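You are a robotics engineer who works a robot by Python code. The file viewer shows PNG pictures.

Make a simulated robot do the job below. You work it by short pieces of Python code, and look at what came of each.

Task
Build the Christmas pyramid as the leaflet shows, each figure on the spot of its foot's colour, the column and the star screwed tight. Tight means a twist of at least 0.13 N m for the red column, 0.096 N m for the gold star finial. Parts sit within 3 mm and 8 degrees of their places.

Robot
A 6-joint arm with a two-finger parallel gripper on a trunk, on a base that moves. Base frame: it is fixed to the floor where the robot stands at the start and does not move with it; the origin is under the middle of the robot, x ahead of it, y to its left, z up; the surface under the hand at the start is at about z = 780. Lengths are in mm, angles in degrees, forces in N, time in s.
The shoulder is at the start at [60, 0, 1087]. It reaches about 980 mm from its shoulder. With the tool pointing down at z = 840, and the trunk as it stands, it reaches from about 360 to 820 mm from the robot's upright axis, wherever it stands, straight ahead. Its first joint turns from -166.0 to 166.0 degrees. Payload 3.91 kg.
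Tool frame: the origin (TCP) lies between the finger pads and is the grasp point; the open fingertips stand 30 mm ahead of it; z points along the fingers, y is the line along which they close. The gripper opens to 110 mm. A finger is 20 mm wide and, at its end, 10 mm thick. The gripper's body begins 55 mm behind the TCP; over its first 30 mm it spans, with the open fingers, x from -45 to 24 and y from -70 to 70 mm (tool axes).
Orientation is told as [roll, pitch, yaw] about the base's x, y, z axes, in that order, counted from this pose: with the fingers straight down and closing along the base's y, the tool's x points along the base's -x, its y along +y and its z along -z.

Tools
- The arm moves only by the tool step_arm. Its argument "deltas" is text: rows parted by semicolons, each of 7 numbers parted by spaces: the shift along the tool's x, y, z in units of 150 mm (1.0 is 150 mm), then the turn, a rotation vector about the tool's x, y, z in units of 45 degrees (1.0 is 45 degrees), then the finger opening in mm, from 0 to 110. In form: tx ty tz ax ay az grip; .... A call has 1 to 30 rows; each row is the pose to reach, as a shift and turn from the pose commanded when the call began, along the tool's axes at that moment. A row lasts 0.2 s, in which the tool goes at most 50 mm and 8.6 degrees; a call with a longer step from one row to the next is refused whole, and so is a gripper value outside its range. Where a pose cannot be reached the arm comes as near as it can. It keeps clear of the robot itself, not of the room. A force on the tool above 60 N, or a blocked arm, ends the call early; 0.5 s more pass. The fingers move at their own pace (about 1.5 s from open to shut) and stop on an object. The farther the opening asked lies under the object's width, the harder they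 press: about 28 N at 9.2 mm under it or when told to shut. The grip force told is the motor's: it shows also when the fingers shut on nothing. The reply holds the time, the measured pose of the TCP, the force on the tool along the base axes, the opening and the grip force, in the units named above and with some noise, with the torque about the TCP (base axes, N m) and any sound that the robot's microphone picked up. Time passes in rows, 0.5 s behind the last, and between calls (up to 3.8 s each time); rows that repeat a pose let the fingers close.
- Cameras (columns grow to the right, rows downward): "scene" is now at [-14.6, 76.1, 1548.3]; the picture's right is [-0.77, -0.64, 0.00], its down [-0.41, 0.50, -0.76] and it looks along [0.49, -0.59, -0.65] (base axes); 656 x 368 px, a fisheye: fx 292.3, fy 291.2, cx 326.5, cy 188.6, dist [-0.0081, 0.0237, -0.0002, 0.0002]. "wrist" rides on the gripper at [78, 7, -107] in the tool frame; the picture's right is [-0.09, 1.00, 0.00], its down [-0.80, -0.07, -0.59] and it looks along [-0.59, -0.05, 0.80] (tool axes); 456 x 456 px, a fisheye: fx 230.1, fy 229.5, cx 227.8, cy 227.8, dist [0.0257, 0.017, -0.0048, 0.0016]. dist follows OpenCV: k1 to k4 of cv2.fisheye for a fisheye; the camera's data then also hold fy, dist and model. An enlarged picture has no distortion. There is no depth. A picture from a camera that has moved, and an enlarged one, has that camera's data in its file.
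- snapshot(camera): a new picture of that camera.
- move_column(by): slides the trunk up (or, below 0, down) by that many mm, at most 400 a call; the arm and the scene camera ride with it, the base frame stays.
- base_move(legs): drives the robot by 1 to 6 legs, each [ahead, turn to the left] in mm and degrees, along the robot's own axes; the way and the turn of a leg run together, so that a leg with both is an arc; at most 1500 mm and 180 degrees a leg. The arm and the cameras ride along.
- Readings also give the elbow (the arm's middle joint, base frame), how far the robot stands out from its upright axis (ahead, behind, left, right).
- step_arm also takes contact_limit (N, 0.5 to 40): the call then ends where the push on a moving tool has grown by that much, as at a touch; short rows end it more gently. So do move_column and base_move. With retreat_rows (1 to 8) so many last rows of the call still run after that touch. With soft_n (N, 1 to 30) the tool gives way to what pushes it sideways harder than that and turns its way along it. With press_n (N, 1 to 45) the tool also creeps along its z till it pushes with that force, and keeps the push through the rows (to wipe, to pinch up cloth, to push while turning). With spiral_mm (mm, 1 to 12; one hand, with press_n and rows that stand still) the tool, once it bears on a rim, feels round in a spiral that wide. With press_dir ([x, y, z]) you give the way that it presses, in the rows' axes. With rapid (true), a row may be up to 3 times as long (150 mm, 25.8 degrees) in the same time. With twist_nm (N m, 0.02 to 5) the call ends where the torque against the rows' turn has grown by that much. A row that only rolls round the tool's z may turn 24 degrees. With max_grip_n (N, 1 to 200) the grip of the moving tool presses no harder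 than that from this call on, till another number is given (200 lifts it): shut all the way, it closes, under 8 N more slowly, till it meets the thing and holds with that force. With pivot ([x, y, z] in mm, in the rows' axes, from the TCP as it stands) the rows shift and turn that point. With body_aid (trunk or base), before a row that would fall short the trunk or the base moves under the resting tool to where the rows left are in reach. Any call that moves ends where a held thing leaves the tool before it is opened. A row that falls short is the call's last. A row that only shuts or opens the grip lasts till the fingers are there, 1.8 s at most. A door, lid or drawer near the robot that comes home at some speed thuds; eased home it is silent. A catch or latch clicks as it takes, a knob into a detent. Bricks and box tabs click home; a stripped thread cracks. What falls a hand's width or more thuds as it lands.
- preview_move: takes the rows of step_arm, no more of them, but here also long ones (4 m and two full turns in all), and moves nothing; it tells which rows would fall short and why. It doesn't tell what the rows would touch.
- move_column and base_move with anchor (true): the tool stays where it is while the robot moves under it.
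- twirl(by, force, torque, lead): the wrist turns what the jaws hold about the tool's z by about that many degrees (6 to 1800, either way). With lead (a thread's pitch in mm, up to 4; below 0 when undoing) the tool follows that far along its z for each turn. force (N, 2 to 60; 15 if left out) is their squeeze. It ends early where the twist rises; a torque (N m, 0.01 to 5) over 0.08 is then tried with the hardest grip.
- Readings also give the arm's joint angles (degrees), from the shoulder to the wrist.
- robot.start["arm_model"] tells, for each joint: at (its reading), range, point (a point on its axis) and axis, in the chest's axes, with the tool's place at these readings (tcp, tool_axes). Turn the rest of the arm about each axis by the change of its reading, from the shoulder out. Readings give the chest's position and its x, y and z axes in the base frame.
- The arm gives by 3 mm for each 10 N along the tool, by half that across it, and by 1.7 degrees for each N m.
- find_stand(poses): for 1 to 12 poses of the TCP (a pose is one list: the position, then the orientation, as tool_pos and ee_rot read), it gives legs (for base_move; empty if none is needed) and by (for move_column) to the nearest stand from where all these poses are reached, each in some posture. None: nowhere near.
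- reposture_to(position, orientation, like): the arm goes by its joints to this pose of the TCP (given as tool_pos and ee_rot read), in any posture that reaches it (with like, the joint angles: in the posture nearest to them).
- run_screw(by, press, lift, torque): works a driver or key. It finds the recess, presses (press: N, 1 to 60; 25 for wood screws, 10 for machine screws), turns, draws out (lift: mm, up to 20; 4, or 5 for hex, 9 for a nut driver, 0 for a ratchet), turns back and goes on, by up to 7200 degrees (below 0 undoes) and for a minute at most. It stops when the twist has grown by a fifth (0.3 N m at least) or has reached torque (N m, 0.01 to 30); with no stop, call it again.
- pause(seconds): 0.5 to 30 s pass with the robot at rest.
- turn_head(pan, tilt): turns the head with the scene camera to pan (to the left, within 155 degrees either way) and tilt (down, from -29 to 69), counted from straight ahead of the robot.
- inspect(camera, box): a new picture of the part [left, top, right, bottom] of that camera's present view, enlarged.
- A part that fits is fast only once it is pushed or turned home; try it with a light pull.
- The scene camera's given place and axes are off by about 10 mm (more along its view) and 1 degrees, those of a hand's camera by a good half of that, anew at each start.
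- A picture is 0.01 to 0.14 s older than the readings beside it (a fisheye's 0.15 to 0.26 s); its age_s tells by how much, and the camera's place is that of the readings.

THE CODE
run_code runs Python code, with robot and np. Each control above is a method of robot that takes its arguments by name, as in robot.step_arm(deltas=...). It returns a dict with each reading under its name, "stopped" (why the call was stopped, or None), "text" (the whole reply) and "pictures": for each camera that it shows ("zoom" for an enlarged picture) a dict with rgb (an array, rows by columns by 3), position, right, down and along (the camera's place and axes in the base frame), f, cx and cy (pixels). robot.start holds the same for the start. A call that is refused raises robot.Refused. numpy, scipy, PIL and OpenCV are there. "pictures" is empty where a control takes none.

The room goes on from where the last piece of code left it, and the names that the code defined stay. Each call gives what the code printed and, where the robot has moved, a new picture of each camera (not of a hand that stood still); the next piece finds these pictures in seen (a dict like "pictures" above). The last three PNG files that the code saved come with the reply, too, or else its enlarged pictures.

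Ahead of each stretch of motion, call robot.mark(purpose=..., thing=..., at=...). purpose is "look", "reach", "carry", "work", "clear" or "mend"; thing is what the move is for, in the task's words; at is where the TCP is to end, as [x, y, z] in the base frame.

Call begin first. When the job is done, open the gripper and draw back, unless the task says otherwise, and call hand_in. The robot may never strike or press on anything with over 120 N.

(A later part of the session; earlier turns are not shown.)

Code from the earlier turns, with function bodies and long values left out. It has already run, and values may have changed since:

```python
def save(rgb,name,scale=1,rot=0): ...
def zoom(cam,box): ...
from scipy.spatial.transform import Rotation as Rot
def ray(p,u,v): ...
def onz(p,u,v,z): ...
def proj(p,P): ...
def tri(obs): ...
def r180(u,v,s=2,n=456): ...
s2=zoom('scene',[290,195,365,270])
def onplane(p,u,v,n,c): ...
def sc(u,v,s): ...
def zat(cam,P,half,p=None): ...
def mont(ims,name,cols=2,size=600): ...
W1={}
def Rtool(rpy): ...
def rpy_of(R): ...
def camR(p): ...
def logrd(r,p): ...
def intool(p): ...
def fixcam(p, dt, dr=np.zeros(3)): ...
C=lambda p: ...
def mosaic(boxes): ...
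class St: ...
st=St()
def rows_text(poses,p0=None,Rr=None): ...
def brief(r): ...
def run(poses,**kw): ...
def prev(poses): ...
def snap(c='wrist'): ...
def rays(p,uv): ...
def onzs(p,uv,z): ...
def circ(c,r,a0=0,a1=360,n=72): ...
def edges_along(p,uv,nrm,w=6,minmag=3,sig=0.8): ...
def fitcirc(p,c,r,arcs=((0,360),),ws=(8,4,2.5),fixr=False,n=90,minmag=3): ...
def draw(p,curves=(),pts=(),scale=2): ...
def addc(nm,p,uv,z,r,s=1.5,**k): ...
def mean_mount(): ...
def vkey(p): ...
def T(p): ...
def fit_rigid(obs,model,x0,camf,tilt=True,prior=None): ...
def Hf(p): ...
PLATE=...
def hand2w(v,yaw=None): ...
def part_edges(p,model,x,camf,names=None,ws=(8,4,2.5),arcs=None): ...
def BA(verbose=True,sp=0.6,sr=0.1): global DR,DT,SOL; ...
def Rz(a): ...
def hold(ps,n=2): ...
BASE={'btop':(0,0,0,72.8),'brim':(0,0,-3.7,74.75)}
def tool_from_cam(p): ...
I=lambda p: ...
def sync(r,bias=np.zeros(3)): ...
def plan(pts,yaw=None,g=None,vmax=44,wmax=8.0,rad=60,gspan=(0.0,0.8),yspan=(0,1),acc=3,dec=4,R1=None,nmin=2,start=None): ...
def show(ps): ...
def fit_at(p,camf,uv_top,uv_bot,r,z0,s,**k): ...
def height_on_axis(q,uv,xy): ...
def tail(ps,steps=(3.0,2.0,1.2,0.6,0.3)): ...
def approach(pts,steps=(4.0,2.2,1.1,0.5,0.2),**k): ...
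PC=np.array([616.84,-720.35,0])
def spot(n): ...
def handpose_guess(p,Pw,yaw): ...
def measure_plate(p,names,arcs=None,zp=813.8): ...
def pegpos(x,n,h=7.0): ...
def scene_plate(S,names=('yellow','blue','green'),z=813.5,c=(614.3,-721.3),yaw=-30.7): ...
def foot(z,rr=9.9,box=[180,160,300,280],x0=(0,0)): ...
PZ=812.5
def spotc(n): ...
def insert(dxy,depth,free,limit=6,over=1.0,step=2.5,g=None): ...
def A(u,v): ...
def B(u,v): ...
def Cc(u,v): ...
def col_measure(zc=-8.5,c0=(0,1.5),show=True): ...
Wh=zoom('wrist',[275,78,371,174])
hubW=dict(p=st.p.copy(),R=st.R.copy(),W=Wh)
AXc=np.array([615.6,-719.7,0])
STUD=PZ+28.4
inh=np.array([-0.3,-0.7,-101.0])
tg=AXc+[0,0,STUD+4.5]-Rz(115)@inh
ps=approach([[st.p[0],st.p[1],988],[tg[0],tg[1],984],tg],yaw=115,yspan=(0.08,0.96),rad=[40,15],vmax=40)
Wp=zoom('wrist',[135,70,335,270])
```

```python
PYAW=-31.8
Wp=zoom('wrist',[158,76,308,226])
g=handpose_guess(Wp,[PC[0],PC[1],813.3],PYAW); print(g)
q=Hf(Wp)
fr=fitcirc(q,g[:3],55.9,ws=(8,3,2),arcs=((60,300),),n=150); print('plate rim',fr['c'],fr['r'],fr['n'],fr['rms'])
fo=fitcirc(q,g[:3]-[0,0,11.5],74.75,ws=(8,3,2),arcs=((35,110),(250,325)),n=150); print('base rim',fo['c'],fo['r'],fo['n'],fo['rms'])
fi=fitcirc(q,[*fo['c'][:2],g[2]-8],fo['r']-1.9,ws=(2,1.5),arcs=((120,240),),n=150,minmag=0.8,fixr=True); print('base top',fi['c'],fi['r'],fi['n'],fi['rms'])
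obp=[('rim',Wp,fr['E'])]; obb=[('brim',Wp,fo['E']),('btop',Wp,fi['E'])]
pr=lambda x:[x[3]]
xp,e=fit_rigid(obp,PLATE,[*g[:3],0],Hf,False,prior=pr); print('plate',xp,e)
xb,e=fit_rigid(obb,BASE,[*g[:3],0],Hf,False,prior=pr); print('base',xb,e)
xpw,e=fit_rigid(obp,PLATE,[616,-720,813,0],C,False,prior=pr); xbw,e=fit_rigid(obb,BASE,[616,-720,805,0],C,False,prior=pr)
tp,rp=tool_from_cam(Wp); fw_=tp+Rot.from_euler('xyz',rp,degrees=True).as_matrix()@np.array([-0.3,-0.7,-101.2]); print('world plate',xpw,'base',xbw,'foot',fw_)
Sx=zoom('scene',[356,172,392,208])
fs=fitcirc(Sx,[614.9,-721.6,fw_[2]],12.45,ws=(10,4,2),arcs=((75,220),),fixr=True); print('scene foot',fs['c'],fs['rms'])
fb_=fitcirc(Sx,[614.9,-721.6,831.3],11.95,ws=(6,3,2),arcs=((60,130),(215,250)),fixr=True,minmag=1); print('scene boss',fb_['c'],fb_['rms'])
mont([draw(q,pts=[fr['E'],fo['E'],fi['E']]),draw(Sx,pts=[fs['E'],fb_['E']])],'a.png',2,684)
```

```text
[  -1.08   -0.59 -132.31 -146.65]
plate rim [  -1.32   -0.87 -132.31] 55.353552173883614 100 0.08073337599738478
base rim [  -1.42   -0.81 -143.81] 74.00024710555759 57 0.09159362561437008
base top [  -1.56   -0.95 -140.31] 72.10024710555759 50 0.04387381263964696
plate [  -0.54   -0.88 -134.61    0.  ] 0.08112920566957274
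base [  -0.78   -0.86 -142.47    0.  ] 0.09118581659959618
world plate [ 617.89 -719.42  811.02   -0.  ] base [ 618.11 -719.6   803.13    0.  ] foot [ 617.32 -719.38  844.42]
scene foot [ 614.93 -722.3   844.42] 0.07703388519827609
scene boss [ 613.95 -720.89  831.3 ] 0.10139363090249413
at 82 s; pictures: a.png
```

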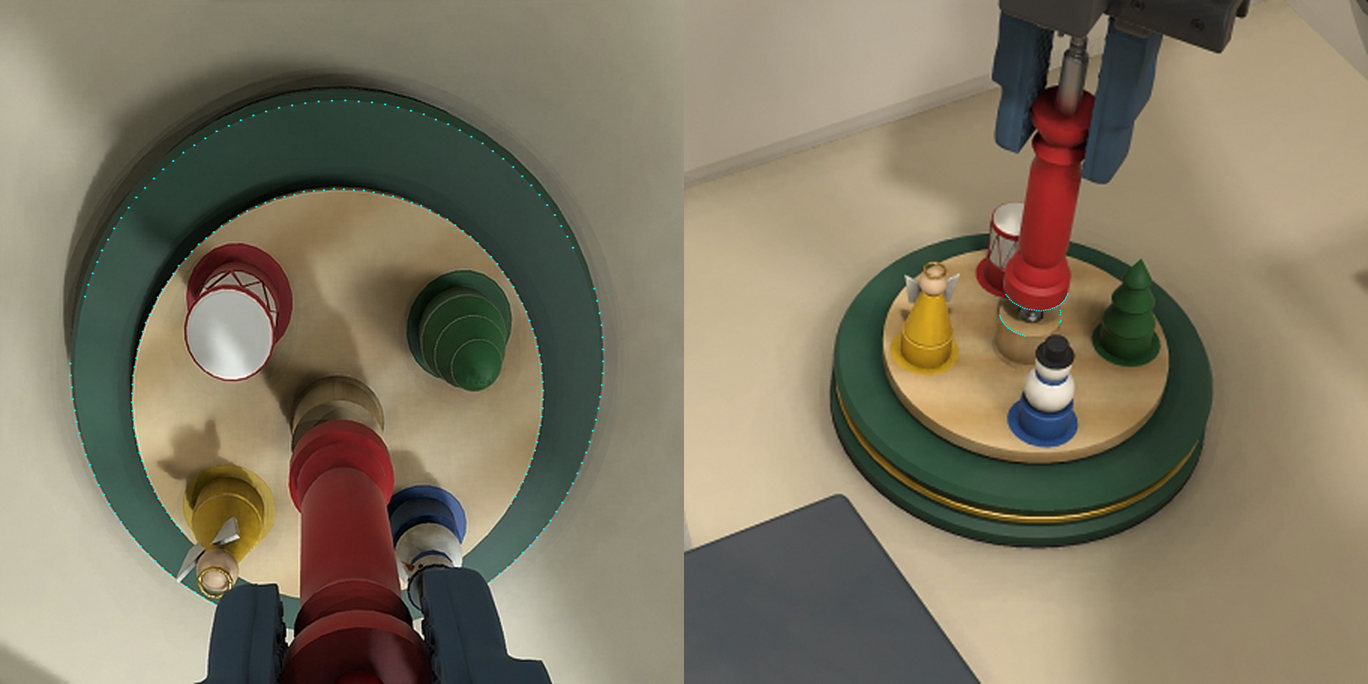

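```python
p0=st.p.copy(); c=p0+[0.6,-0.15,0]; b0=st.last['tool_pos'][2]-p0[2]
ps=[(c-[0,0,d],st.R,10) for d in (1.5,3.5,5.5,7.5,9.5,11.5,13.5,15)]
r=run(ps,contact_limit=4)
def plate_depth():
    Wp=zoom('wrist',[153,76,313,236]); g=handpose_guess(Wp,[PC[0],PC[1],812.5],PYAW); q=Hf(Wp)
    fr=fitcirc(q,g[:3],55.9,ws=(8,3,2),arcs=((60,300),),n=150)
    xp,e=fit_rigid([('rim',Wp,fr['E'])],PLATE,[*g[:3],0],Hf,False,prior=lambda x:[x[3]]); print('plate in hand',xp[:3],round(e,3)); return xp[:3],Wp
xp,Wp=plate_depth()
cc,cf,Wc4=col_measure(-9,(0,0))
save(zoom('scene',[343,145,405,207])['rgb'],'c.png',1.3)
```

```text
t 83.7 pos [616.8, -719.0, 936.7] rot [-0.3, 0.3, 114.8] F [3.0, -1.1, -1.9] T [-0.05, 0.0, 0.02] w 23.6 gf 27.1 stopped stopped in row 8: the force on the tool changed by as much as was asked; the commanded pose now lies on the row's line, as far along as the tool got
  > joints allow a turn about the tool's z of: [320.0, -20.0]
  > stopped in row 8: the force on the tool changed by as much as was asked; the commanded pose now lies on the row's line, as far along as the tool got
  cmd [ 615.44 -719.87  931.4 ] [  0.   0. 115.] meas-cmd [1.36 0.87 5.3 ] q [-16.5, 54.4, 0.0, 64.5, 0.1, 60.6, -147.1]
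plate in hand [   0.84    0.43 -123.48] 0.08
cap [-0.1  -0.03 -9.  ] 12.42 67 0.038 -> [ 0.08 -0.02 -9.26]
foot [   0.02    0.28 -101.26] 27 0.079
at 84 s; pictures: scene, wrist, a.png, c.png
```

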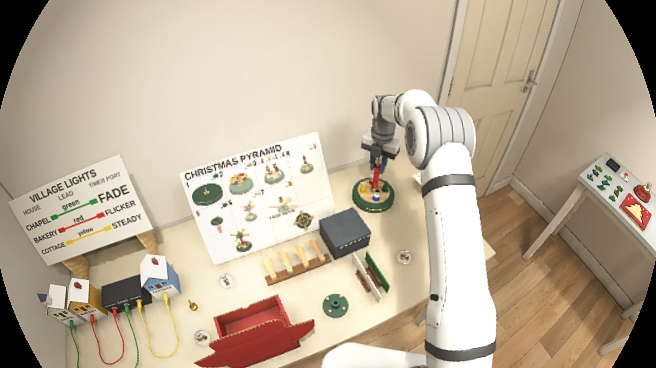

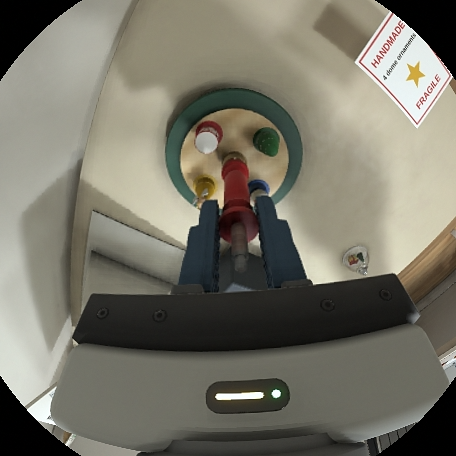

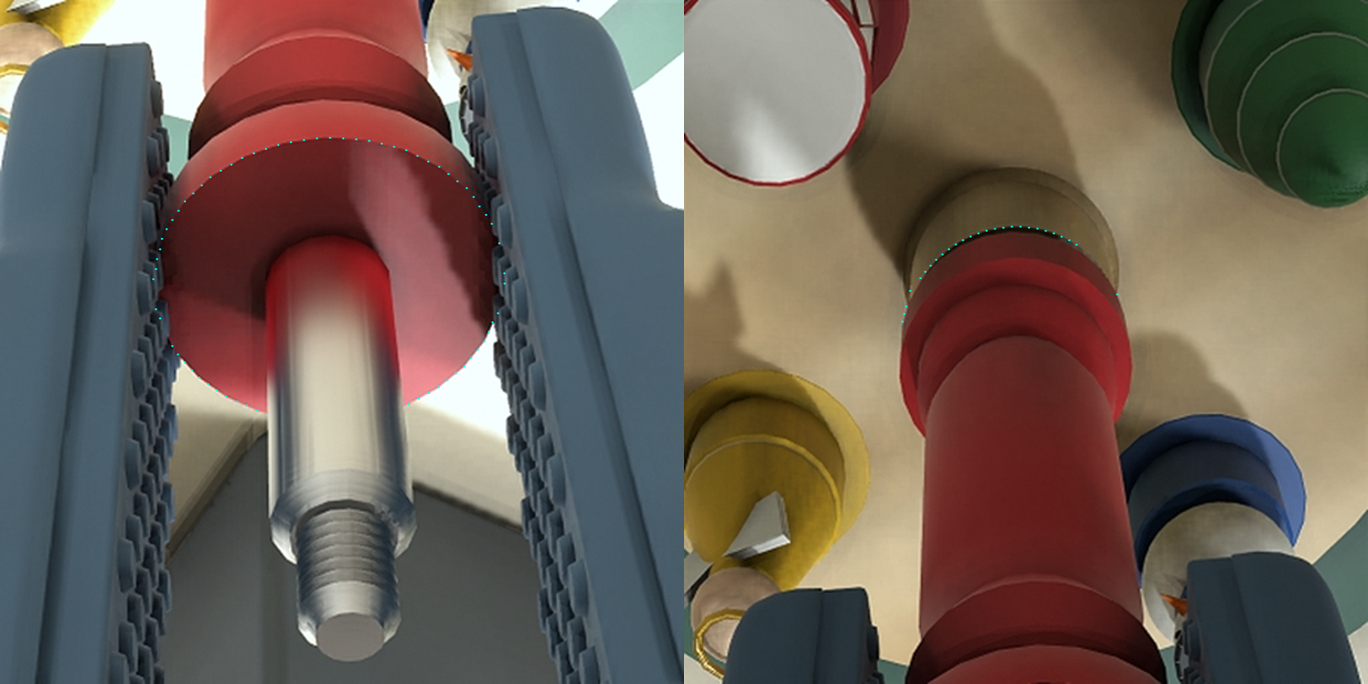

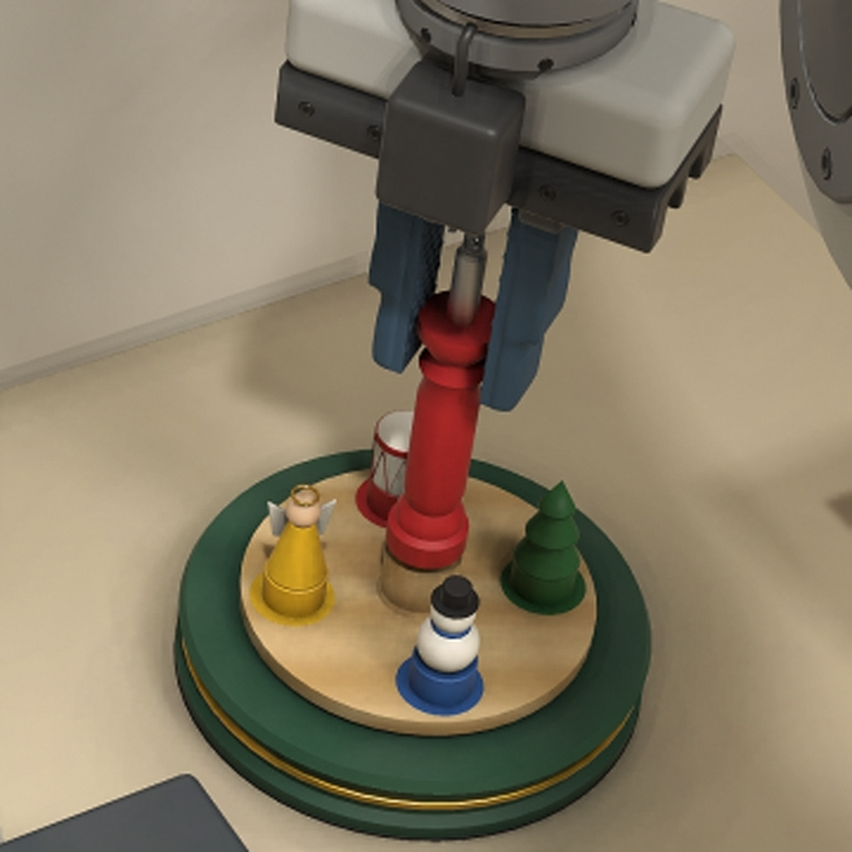

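```python
st.p=np.array([615.44,-719.87,935.6]); st.yaw=115.0
def roll_rows(steps,g,shift=(0,0,0),lead=0.0):
    a=np.cumsum(steps); gs=g if isinstance(g,(list,tuple)) else [g]*len(a)
    d=st.R.T@np.array(shift,float)
    return '; '.join('%.5f %.5f %.5f 0 0 %.5f %.1f'%(d[0]/150,d[1]/150,(d[2]+lead*ak/360)/150,ak/45,gk) for ak,gk in zip(a,gs)),float(a[-1])
def roll(steps,g,shift=(0,0,0),lead=0.0,**kw):
    txt,tot=roll_rows(steps,g,shift,lead); q0=st.last['joint angles'][6]
    r=robot.step_arm(deltas=txt,**kw); st.last=r; brief(r)
    done=r['joint angles'][6]-q0
    st.yaw-=tot if not r['stopped'] else done
    st.R=Rtool([0,0,st.yaw]); st.p=st.p+np.array(shift,float); st.g=g[-1] if isinstance(g,(list,tuple)) else g
    print('  turned',round(done,1),'of',tot,'yaw',round(st.yaw,1),'q',r['joint angles'])
    return r
robot.mark(purpose='work',thing='red column',at=[616,-720,932])
steps=[8,16]+[23.5]*11+[15,7]
print(robot.preview_move(deltas=roll_rows(steps,10,(0.4,-0.15,0))[0])['text'])
r=roll(steps,10,(0.4,-0.15,0),press_n=3,twist_nm=0.1)
xp,Wp=plate_depth()
save(zoom('scene',[343,145,405,207])['rgb'],'c.png',1.3)
```

```text
every row is in reach
t 87.5 pos [616.5, -719.7, 936.4] rot [0.0, 0.4, 170.3] F [3.2, -1.4, 3.2] T [0.05, 0.05, 0.02] w 23.6 gf 28.3 stopped None
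  > joints allow a turn about the tool's z of: [10.0, -330.0]
  turned 304.6 of 304.5 yaw -189.5 q [-16.5, 54.6, 0.0, 64.4, 0.1, 60.6, 157.5]
plate in hand [   0.96   -0.35 -122.52] 0.122
at 87 s; pictures: scene, wrist, c.png
```

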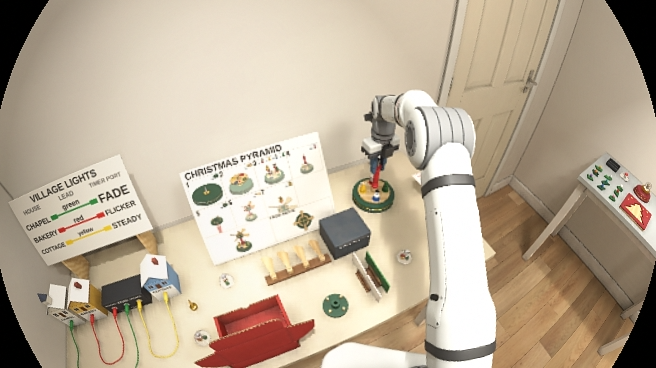

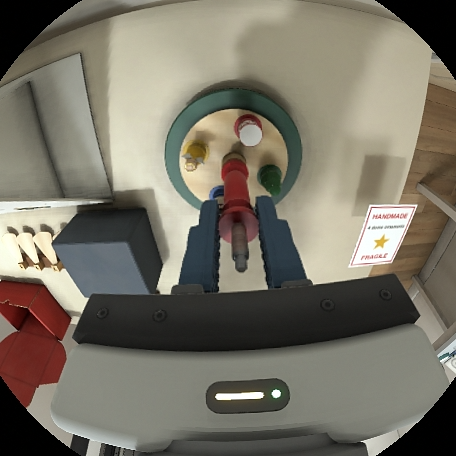

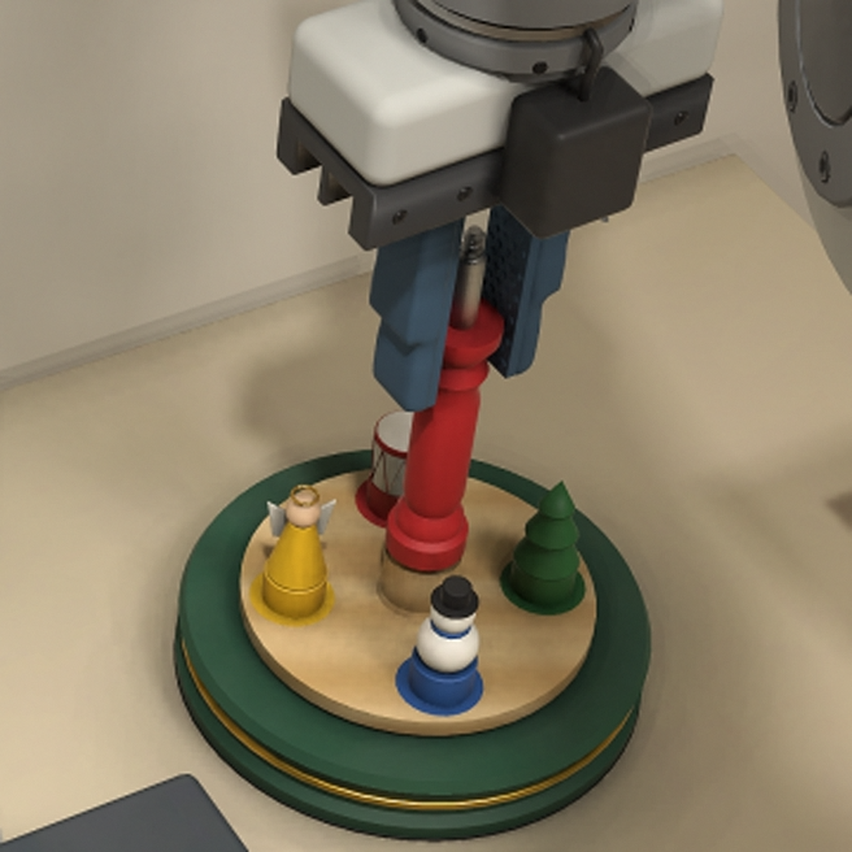

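```python
back=[0,-8,-16]+[-23.5]*11+[-15,-7]
r=roll(back,33,(0,0,0.9))
cc,cf,Wc4=col_measure(-9,(0,0))
xp,Wp=plate_depth()
```

```text
t 91.7 pos [616.8, -720.1, 935.3] rot [-0.4, 0.0, 114.9] F [0.3, 0.9, -0.3] T [0.0, 0.0, 0.0] w 33.2 gf 0.2 stopped None
  > joints allow a turn about the tool's z of: [320.0, -20.0]
  turned -305.0 of -304.5 yaw 115.0 q [-16.4, 54.7, 0.0, 64.3, 0.4, 60.8, -147.5]
cap [-0.66 -0.79 -9.  ] 12.35 74 0.037 -> [-0.02 -0.8  -9.89]
foot [  -0.32   -0.27 -101.89] 34 0.106
plate in hand [   0.07   -0.02 -123.12] 0.076
at 92 s; pictures: scene, wrist, a.png
```

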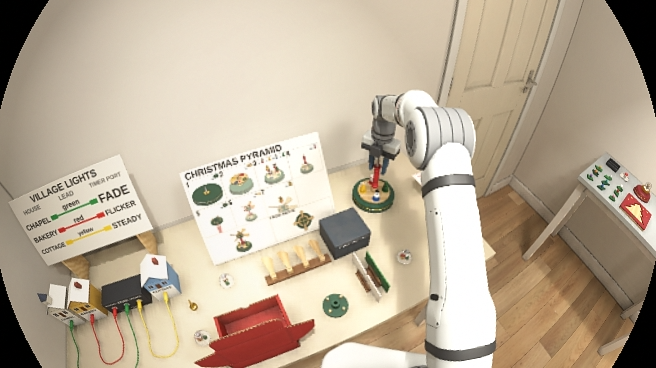

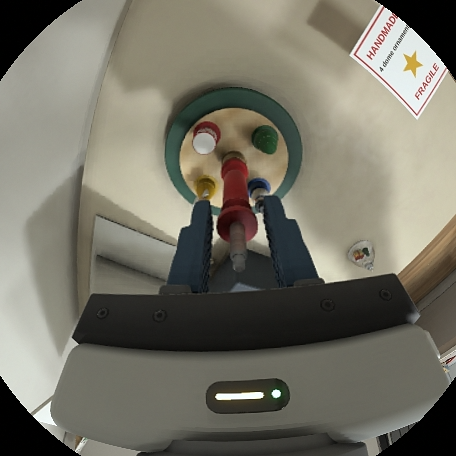

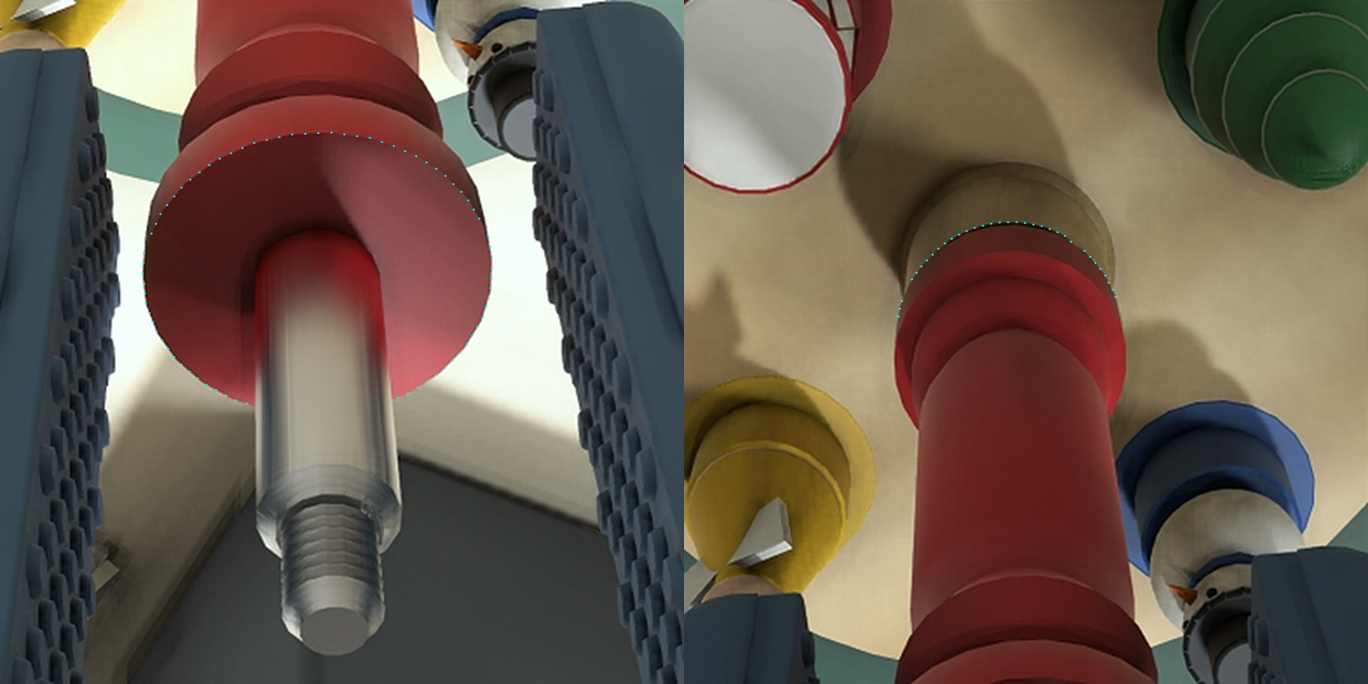

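```python
r=roll([0,0],[30,10],(0.8,0.05,0),max_grip_n=10)
r=roll(steps,10,press_n=3,twist_nm=0.07)
cc,cf,Wc4=col_measure(-9,(0,0),show=False)
xp,Wp=plate_depth(); print('cap above plate',cc[2]-xp[2])
```

```text
t 93.2 pos [617.2, -719.5, 937.2] rot [-0.4, -0.1, 114.9] F [0.2, 0.5, 1.5] T [0.0, 0.0, 0.01] w 24.0 gf 8.5 stopped None
  > joints allow a turn about the tool's z of: [320.0, -20.0]
  turned 0.0 of 0.0 yaw 115.0 q [-16.4, 54.8, 0.0, 63.9, 0.4, 61.1, -147.5]
t 97.0 pos [617.4, -719.3, 935.2] rot [0.2, 0.2, 170.3] F [-1.1, -0.2, 2.9] T [0.02, 0.02, 0.0] w 23.9 gf 8.8 stopped None
  > joints allow a turn about the tool's z of: [10.0, -330.0]
  turned 305.2 of 304.5 yaw -189.5 q [-16.5, 54.9, 0.0, 63.9, -0.2, 60.9, 157.7]
cap [ 0.45 -0.01 -9.  ] 12.46 68 0.038 -> [ 0.39 -0.01 -8.92]
foot [   0.58   -0.4  -100.92] 37 0.069
plate in hand [   0.84   -0.71 -121.41] 0.112
cap above plate 112.49020818226829
at 97 s; pictures: scene, wrist, 232_zoom.png, 233_zoom.png, 234_zoom.png
```

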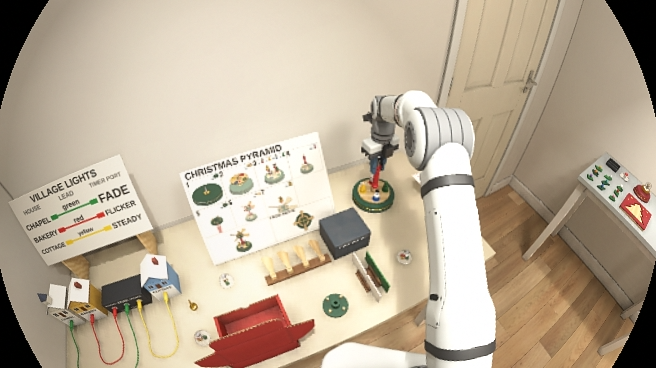

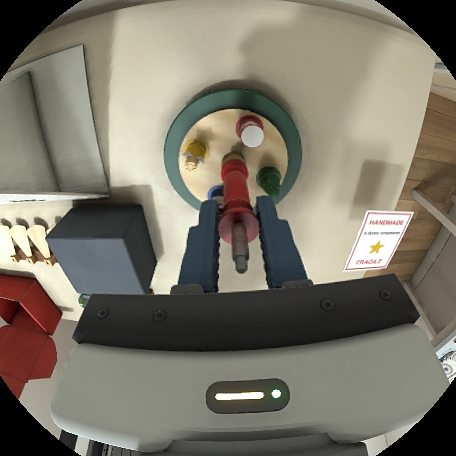

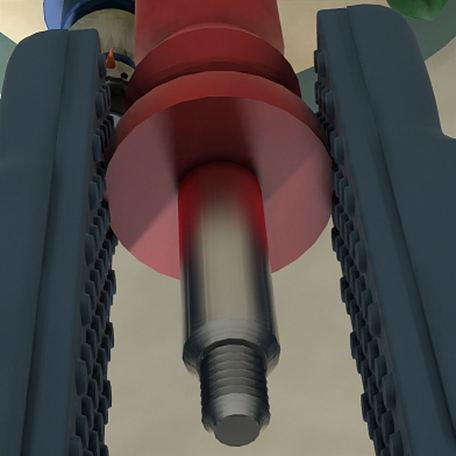

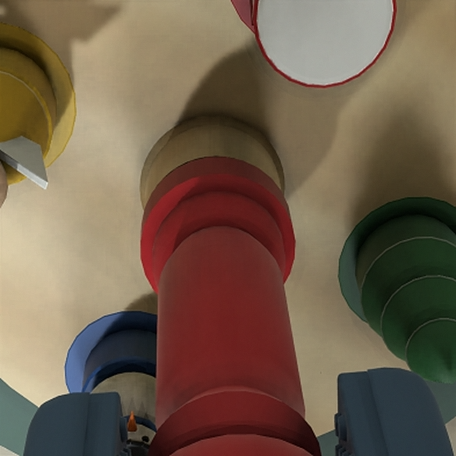

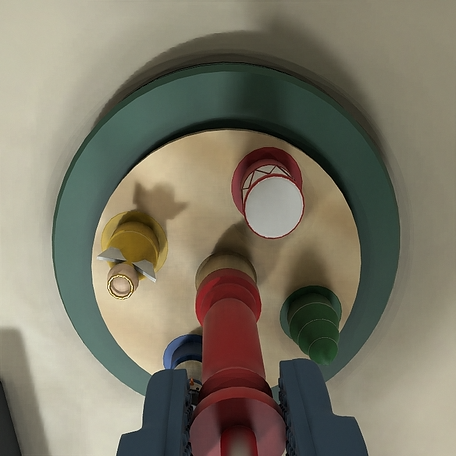

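```python
def cycle(stp=steps,tw=0.07,gopen=33,gshut=10,press=3,shift=(0,0,0.9)):
    tot=sum(stp); n=int(np.ceil((tot-46)/23.5)); bk=[0,-8,-16]+[-(tot-46)/n]*n+[-15,-7,0]
    roll(bk,[gopen]*(len(bk)-1)+[gshut],shift)
    return roll(stp,gshut,press_n=press,twist_nm=tw)
r=cycle()
cc,cf,Wc4=col_measure(-9,(0,0),show=False)
xp,Wp=plate_depth(); print('cap above plate',cc[2]-xp[2])
save(zoom('scene',[343,145,405,207])['rgb'],'c.png',1.3)
```

```text
t 102.7 pos [617.0, -720.3, 934.6] rot [-0.1, 0.0, 114.9] F [-1.7, 1.0, 0.5] T [0.0, -0.07, 0.01] w 24.0 gf 7.9 stopped None
  > joints allow a turn about the tool's z of: [320.0, -20.0]
  turned -305.0 of -304.5 yaw 115.0 q [-16.4, 55.0, 0.0, 63.9, 0.1, 61.0, -147.3]
t 106.5 pos [618.4, -718.5, 933.4] rot [-0.2, 0.4, 170.2] F [1.6, 2.4, 2.3] T [-0.01, -0.03, 0.01] w 24.0 gf 8.1 stopped None
  > joints allow a turn about the tool's z of: [10.0, -330.0]
  turned 304.7 of 304.5 yaw -189.5 q [-16.4, 55.1, 0.0, 64.0, 0.4, 60.7, 157.4]
cap [ 1.64 -0.06 -9.  ] 12.64 73 0.041 -> [ 0.44 -0.05 -7.4 ]
foot [  1.07  -0.03 -99.4 ] 37 0.048
plate in hand [   1.35   -0.23 -119.1 ] 0.123
cap above plate 111.69681007633689
at 106 s; pictures: scene, wrist, c.png
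```

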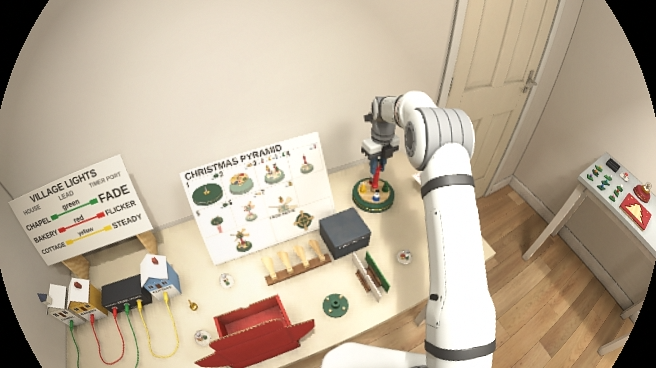

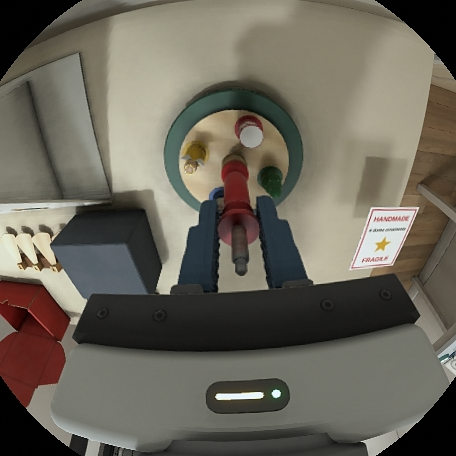

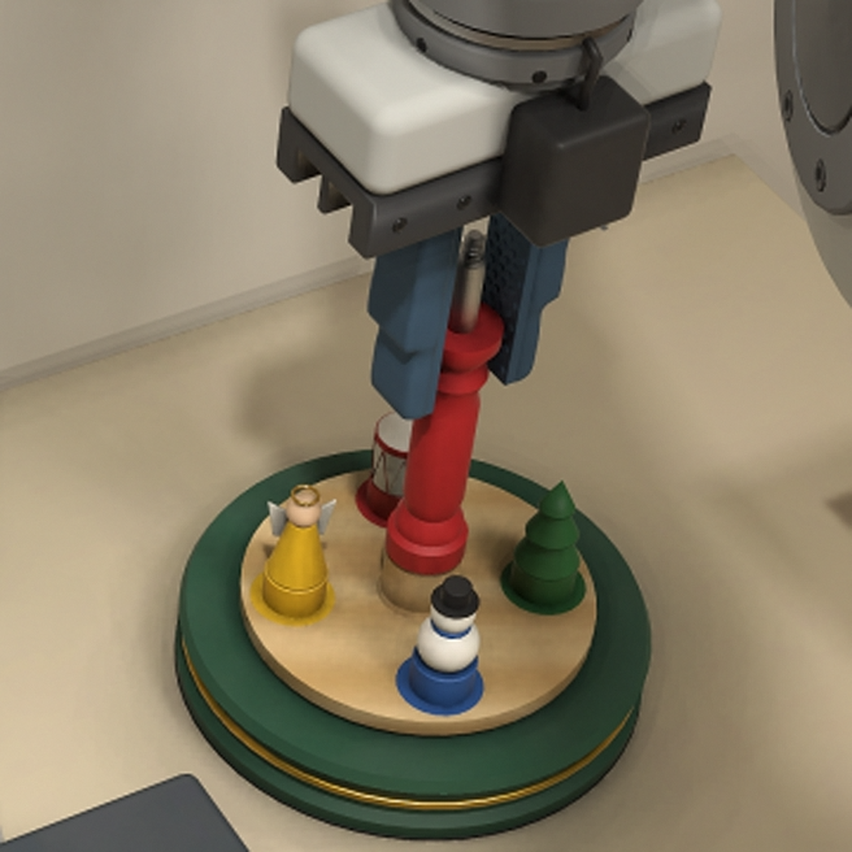

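```python
steps2=[8,16]+[20]*13+[14,6.5]
r=cycle(steps2,tw=0.06,shift=(0,0,1.2))
cc,cf,Wc4=col_measure(-8,(0,0),show=False)
xp,Wp=plate_depth(); print('cap above plate',cc[2]-xp[2])
save(zoom('scene',[343,145,405,207])['rgb'],'c.png',1.3)
```

```text
t 111.3 pos [616.2, -720.3, 932.7] rot [0.1, 0.1, 115.0] F [1.8, -0.7, 1.5] T [0.0, 0.04, -0.02] w 24.2 gf 8.1 stopped None
  > joints allow a turn about the tool's z of: [320.0, -20.0]
  turned -304.7 of -304.5 yaw 115.0 q [-16.5, 55.2, 0.0, 63.9, -0.1, 60.9, -147.3]
t 113.8 pos [617.5, -718.9, 930.8] rot [0.3, -0.3, -33.6] F [0.3, 0.7, 0.2] T [-0.01, 0.0, 0.01] w 24.0 gf 7.9 stopped stopped in row 10: the torque grew by the amount asked; the commanded pose is now the measured one
  > joints allow a turn about the tool's z of: [170.0, -170.0]
  > stopped in row 10: the torque grew by the amount asked; the commanded pose is now the measured one
  turned 148.3 of 304.5 yaw -33.3 q [-16.4, 55.0, 0.0, 64.5, 0.3, 60.3, 1.0]
cap [-0.42  0.   -8.  ] 13.08 52 0.064 -> [-4.32  0.02 -2.72]
foot [ -5.81  -0.21 -94.72] 27 0.112
plate in hand [   0.14   -0.38 -117.46] 0.074
cap above plate 114.74247842155413
at 114 s; pictures: scene, wrist, c.png
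```

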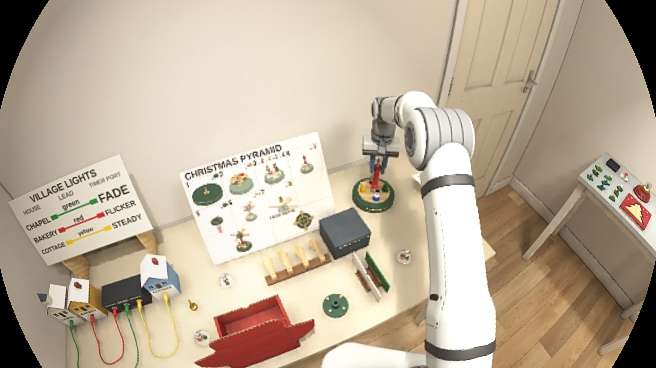

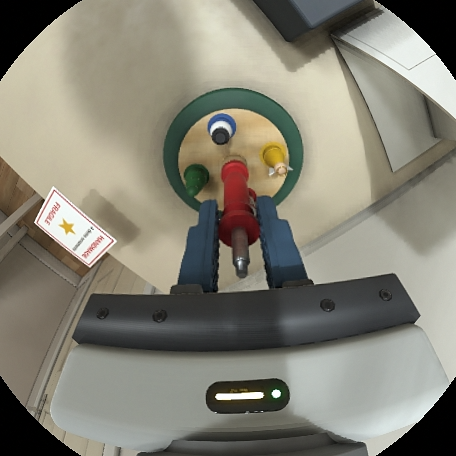

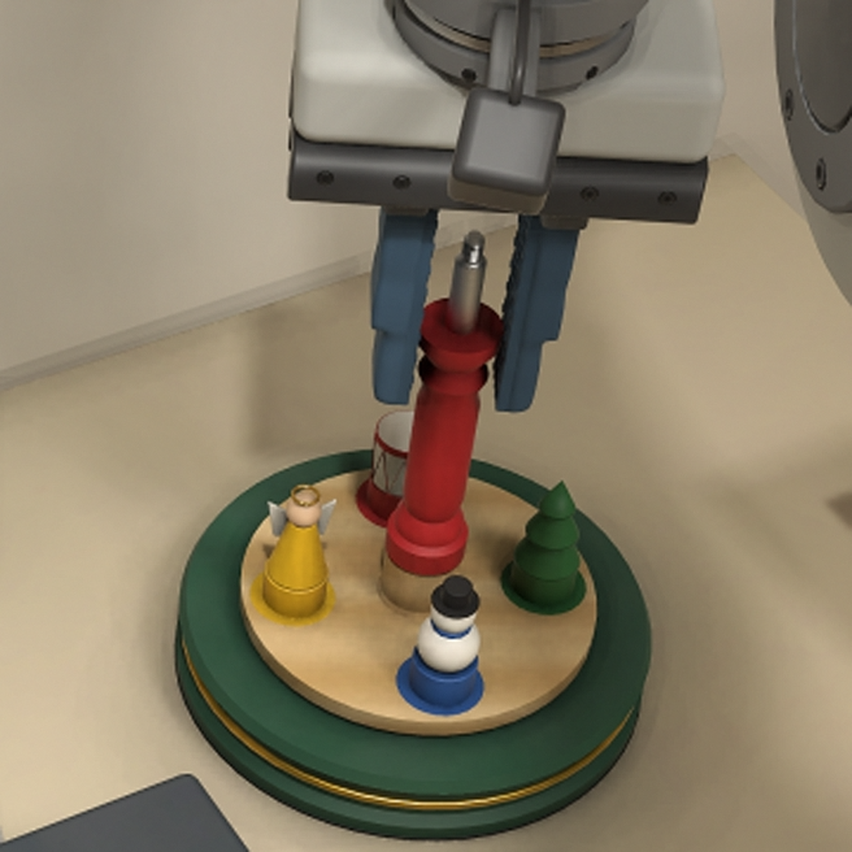

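```python
Sb=zoom('scene',[343,145,405,207])
r=roll([0,0]+[1.5]*28,5,press_n=8,twist_nm=0.18,max_grip_n=30)
print(r['text'])
save(zoom('scene',[343,145,405,207])['rgb'],'c.png',1.3)
```

```text
t 120.8 pos [617.8, -718.7, 930.7] rot [0.1, -0.2, -56.1] F [0.2, 0.8, 0.4] T [0.0, -0.05, -0.05] w 23.3 gf 27.7 stopped stopped in row 18: the torque grew by the amount asked; the commanded pose is now the measured one
  > joints allow a turn about the tool's z of: [150.0, -190.0]
  > stopped in row 18: the torque grew by the amount asked; the commanded pose is now the measured one
  turned 22.8 of 42.0 yaw -56.1 q [-16.5, 55.0, 0.0, 64.5, 0.1, 60.2, 23.8]
time_s: 120.8
tool_pos: [617.8, -718.7, 930.7]
ee_rot: [0.1, -0.2, -56.1]
contact_force: [0.2, 0.8, 0.4]
torque: [0.0, -0.05, -0.05]
gripper_width: 23.3
grip_force: 27.7
joint angles: [-16.5, 55.0, 0.0, 64.5, 0.1, 60.2, 23.8]
elbow: [327.2, -535.8, 1286.4]
joints allow a turn about the tool's z of: [150.0, -190.0]
trunk travel left (down, up): [-512.0, 98.0]
robot x, y, heading: [-4.3, -306.2, -48.8]
stands out: [774.0, 260.0, 263.0, 263.0]
chest position: [-7.1, -304.7, 1087.2]
chest axes: [[0.6596, -0.7516, -0.0001], [0.7516, 0.6596, 0.0], [0.0001, 0.0, 1.0]]
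head pan, tilt: [14.9, 46.0]
stopped in row 18: the torque grew by the amount asked; the commanded pose is now the measured one
at 121 s; pictures: scene, wrist, c.png
```

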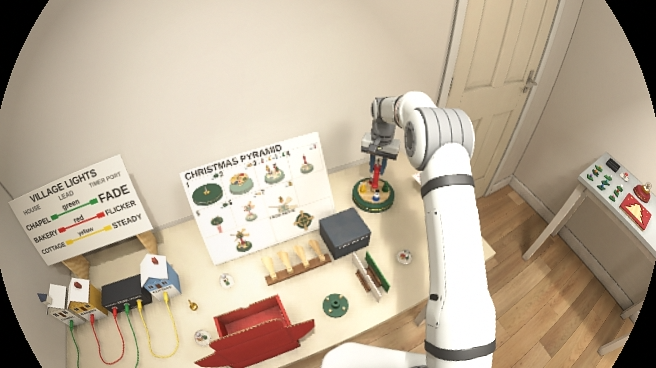

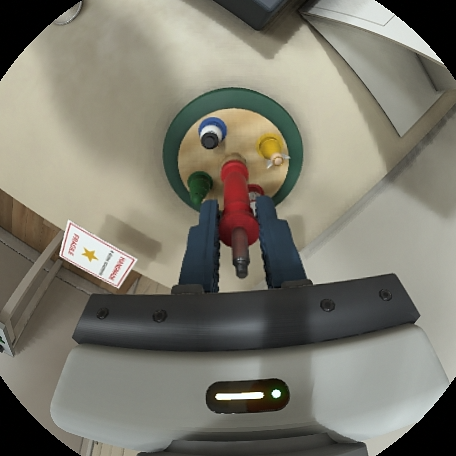

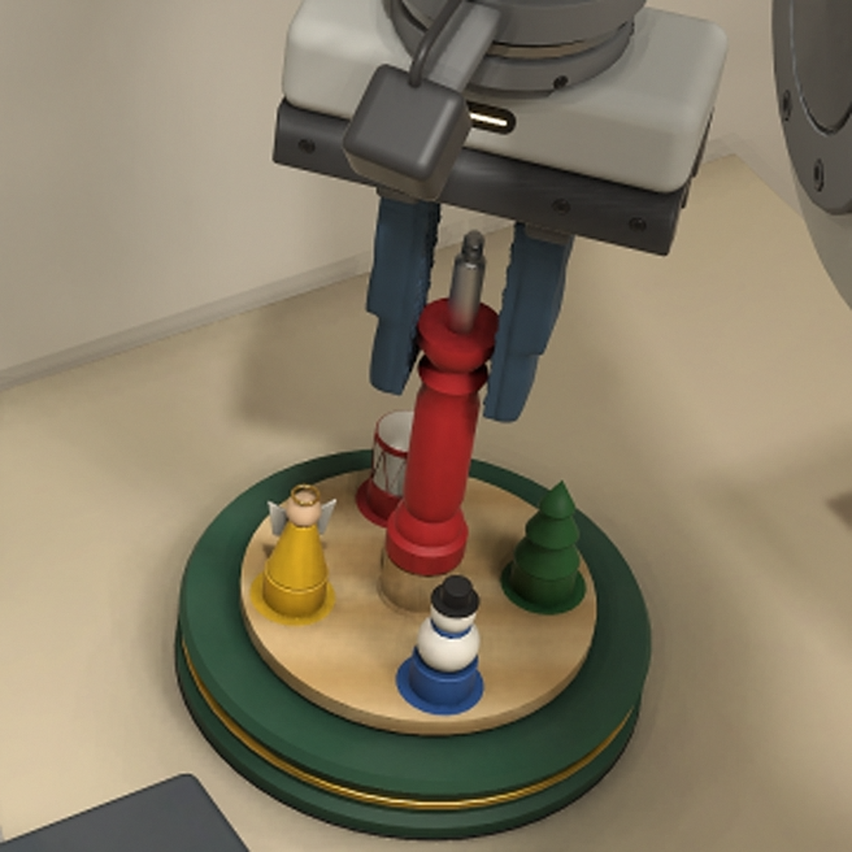

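```python
r=roll([1.0,1.0,1.0,1.0,0.5],5,press_n=8,twist_nm=0.3)
```

```text
t 122.9 pos [617.9, -718.7, 930.6] rot [0.2, -0.3, -60.0] F [-1.3, 1.9, 8.4] T [0.03, -0.05, 0.21] w 23.3 gf 27.6 stopped None
  > joints allow a turn about the tool's z of: [140.0, -200.0]
  turned 3.9 of 4.5 yaw -60.6 q [-16.5, 55.2, 0.0, 64.2, 0.0, 60.4, 27.7]
at 123 s; pictures: scene, wrist
```

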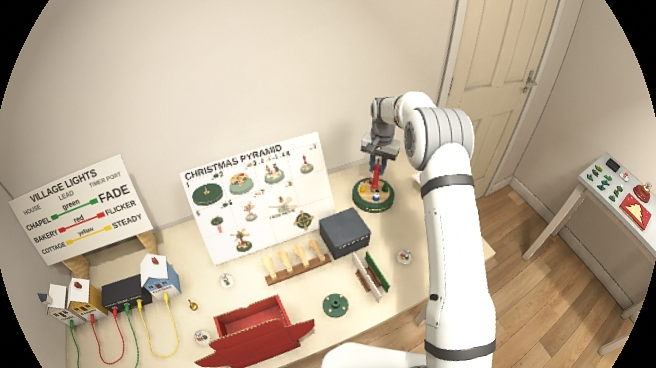

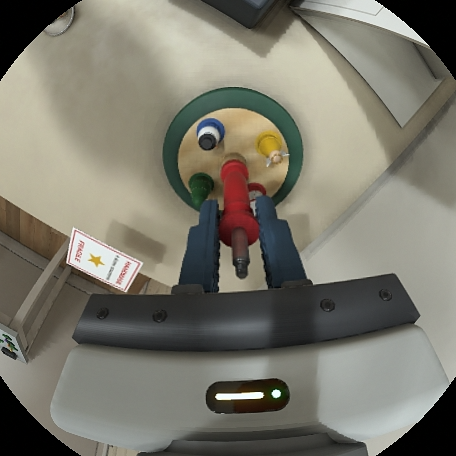

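```python
qa=C(hubW['W']); qb=SOL['cam'](W1['hub'])
hb=tri([(qa,*sc(460,568,2)),(qb,*sc(362,1080-684,1.5))]); print('boss top',hb)
pegsA=[(578,301),(240,503),(339,782),(646,618)]; pegsB=[(378,965-684),(270,1052-684),(349,1190-684),(455,1112-684)]
import itertools
for i,a_ in enumerate(pegsA):
    best=min((tri([(qa,*sc(*a_,2)),(qb,*sc(*b_,1.5))]) for b_ in pegsB),key=lambda t:t[1][0]+abs(t[0][2]-798)*0.3); print('peg',best,np.hypot(*(best[0]-hb[0])[:2]),np.degrees(np.arctan2(*(best[0]-hb[0])[1::-1])))
for q in (qa,qb):
    c0=hb[0]
    for nm,z,r_,ws in (('hole',c0[2],5,(8,3,2)),('boss',c0[2],11.5,(10,4,2)),('rim',786,37.5,(20,6,2))):
        f=fitcirc(q,[c0[0],c0[1],z],r_,ws=ws); print(nm,f['c'],round(f['r'],2),f['n'],round(f['rms'],3))
for cs in ([(568,262),(618,280),(588,341),(538,321)],[(228,468),(275,482),(250,539),(204,524)]):
    X=np.array([onz(qa,*sc(*c_,2),798) for c_ in cs]); print('peg sides',np.linalg.norm(X-np.roll(X,1,0),axis=1),np.degrees(np.arctan2((X-np.roll(X,1,0))[:,1],(X-np.roll(X,1,0))[:,0])))
```

```text
boss top (array([ 363.68, -375.02,  808.56]), [0.34, 0.34])
peg (array([ 340.54, -384.43,  805.92]), [0.46, 0.46]) 24.979064969819312 -157.88710197615404
peg (array([ 372.94, -398.85,  806.66]), [0.3, 0.3]) 25.565576799404973 -68.7601278594977
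peg (array([ 387.24, -366.28,  806.3 ]), [0.05, 0.05]) 25.12988596212112 20.367892589093554
peg (array([ 354.64, -352.01,  805.71]), [0.32, 0.32]) 24.722644901614807 111.4442756161782
hole [ 365.25 -377.58  808.56] 4.86 90 0.018
boss [ 365.24 -377.58  808.56] 10.73 90 0.025
rim [ 365.46 -376.39  786.  ] 36.58 64 0.21
hole [ 363.33 -375.7   808.56] 4.91 90 0.037
boss [ 363.34 -375.68  808.56] 10.87 90 0.047
rim [ 363.56 -376.28  786.  ] 35.65 90 0.328
peg sides [5.33 5.99 5.53 6.23] [-159.82  109.88   22.58  -71.87]
peg sides [5.86 5.75 6.01 5.81] [-160.13  110.9    20.42  -70.62]
at 123 s; pictures: none, as the robot has not moved
```

```python
SB=zoom('scene',[245,268,355,368]); save(SB['rgb'],'a.png',1.5); print(SB['rgb'].shape)
```

```text
(656, 656, 3)
at 123 s; pictures: a.png
```

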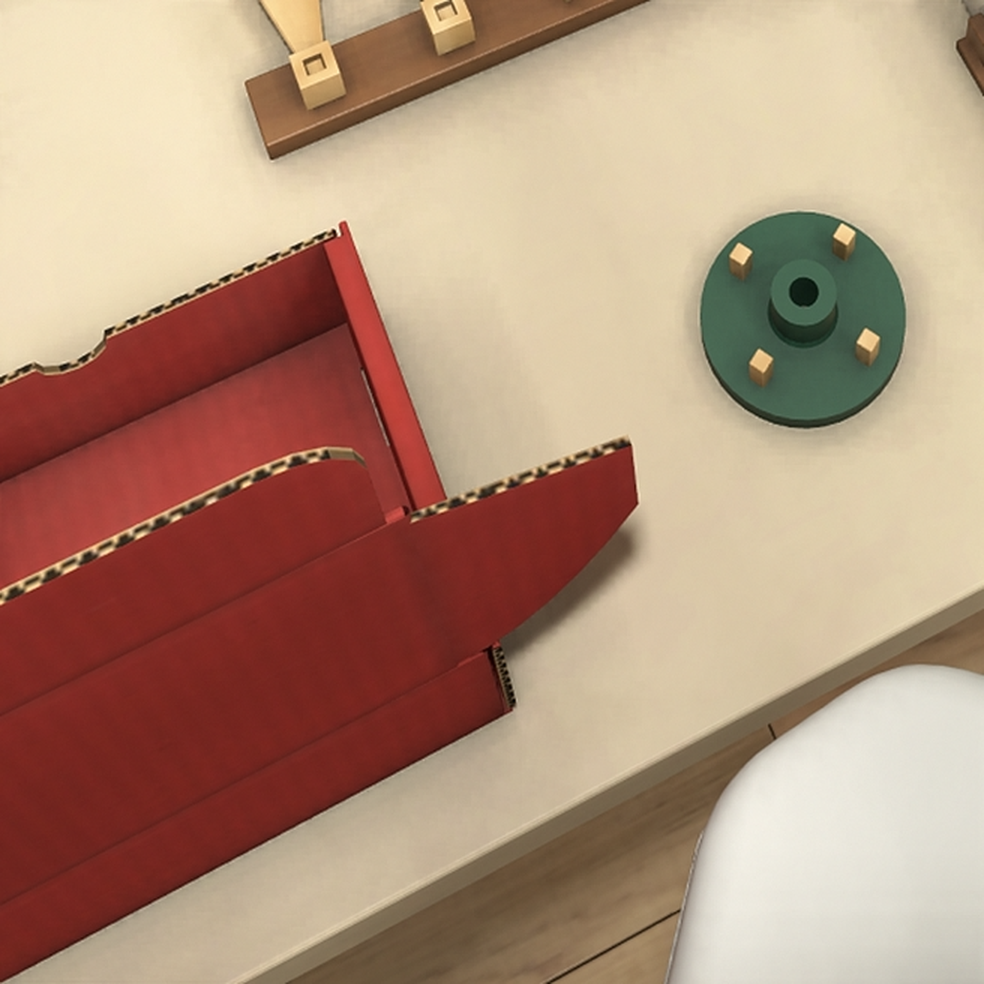

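```python
for nm,a_,b_ in [('flap tip',(630,440),(377,600)),('flap low',(638,503),(381,735)),('lid corner',(402,510),(162,662)),('tuck',(335,451),(100,518)),('hub',(803,291),(467,633))]:
    print(nm,tri([(SB,*sc(*a_,1.5)),(s2,*sc(*b_,1.4))]))
print('box near corner',onz(SB,*sc(513,710,1.5),780),'far top',onz(SB,*sc(344,224,1.5),848),'hub',onz(SB,*sc(803,291,1.5),805))
```

```text
flap tip (array([ 308.87, -287.4 ,  941.04]), [0.06, 0.06])
flap low (array([ 308.63, -287.77,  891.62]), [0.21, 0.21])
lid corner (array([ 317.09, -228.87,  970.28]), [0.07, 0.07])
tuck (array([ 319.72, -219.08, 1022.79]), [0.87, 0.87])
hub (array([ 361.39, -383.31,  792.84]), [0.08, 0.08])
box near corner [ 310.72 -240.45  780.  ] far top [ 443.3  -259.86  848.  ] hub [ 357.54 -380.34  805.  ]
at 123 s; pictures: none, as the robot has not moved
```

```python
st.p=np.array([616.6,-719.2,926.5]); st.R=Rtool([0,0,-60.4])
robot.mark(purpose='clear',thing='red column',at=[617,-719,1000])
r=run([(st.p+[0,0,1.5],st.R,36)],max_grip_n=200)
HUB=np.array([363.5,-376.3,840.0])
ps=approach([[st.p[0],st.p[1],1012],[HUB[0],HUB[1],915],HUB],yaw=-24,g=32,gspan=(0.3,0.8),yspan=(0.12,0.85),rad=[22,45],vmax=46,steps=(4,2,1,0.4,0.15))
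show(ps); prev(ps)
robot.mark(purpose='reach',thing='rotor hub',at=[363.5,-376.3,818])
r=run(ps)
Wh2=zoom('wrist',[170,125,300,255]); save(Wh2['rgb'],'a.png',2); print(tool_from_cam(Wh2))
```

```text
t 123.8 pos [617.1, -719.2, 928.3] rot [0.0, -0.1, -60.4] F [-0.3, -0.7, 0.3] T [0.01, 0.0, -0.02] w 36.1 gf 0.1 stopped None
  > joints allow a turn about the tool's z of: [140.0, -200.0]
  cmd [ 616.6 -719.2  928. ] [  0.    0.  -60.4] meas-cmd [0.5 0.  0.3] q [-16.5, 55.2, 0.0, 64.5, 0.0, 60.1, 28.2]
    [ 616.6  -719.2   938.03] -60.4 36.0
    [ 616.6 -719.2  962.4] -60.4 36.0
    [ 615.43 -717.61 1000.84] -59.9 36.0
    [ 591.92 -685.76 1002.54] -56.1 36.0
    [ 567.02 -652.03  993.  ] -52.3 36.0
    [ 542.12 -618.3   983.46] -48.6 35.5
    [ 517.22 -584.56  973.91] -44.8 34.9
    [ 492.32 -550.83  964.37] -41.0 34.3
    [ 467.42 -517.09  954.83] -37.2 33.7
    [ 442.52 -483.36  945.28] -33.4 33.1
    [ 417.62 -449.62  935.74] -29.6 32.5
    [ 392.72 -415.89  926.2 ] -25.8 32.0
    [ 370.43 -385.69  907.06] -24.0 32.0
    [ 363.54 -376.35  872.57] -24.0 32.0
    [ 363.5  -376.3   853.16] -24.0 32.0
    [ 363.5  -376.3   847.55] -24.0 32.0
    [ 363.5  -376.3   843.55] -24.0 32.0
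    [ 363.5  -376.3   841.55] -24.0 32.0
    [ 363.5  -376.3   840.55] -24.0 32.0
    [ 363.5  -376.3   840.15] -24.0 32.0
    [ 363.5 -376.3  840. ] -24.0 32.0
21 rows: every row is in reach
t 128.1 pos [363.3, -377.6, 837.6] rot [0.0, -0.2, -23.9] F [-0.2, 0.0, -0.2] T [-0.04, -0.01, -0.01] w 33.2 gf 0.0 stopped None
  > joints allow a turn about the tool's z of: [150.0, -190.0]
  cmd [ 363.5 -376.3  840. ] [  0.   0. -24.] meas-cmd [-0.2 -1.3 -2.4] q [-44.2, 32.3, 0.0, 140.1, -0.5, 7.4, 19.8]
(array([ 363.37, -376.93,  839.24]), array([ -0.13,  -0.28, -23.73]))
at 128 s; pictures: scene, wrist, a.png
```

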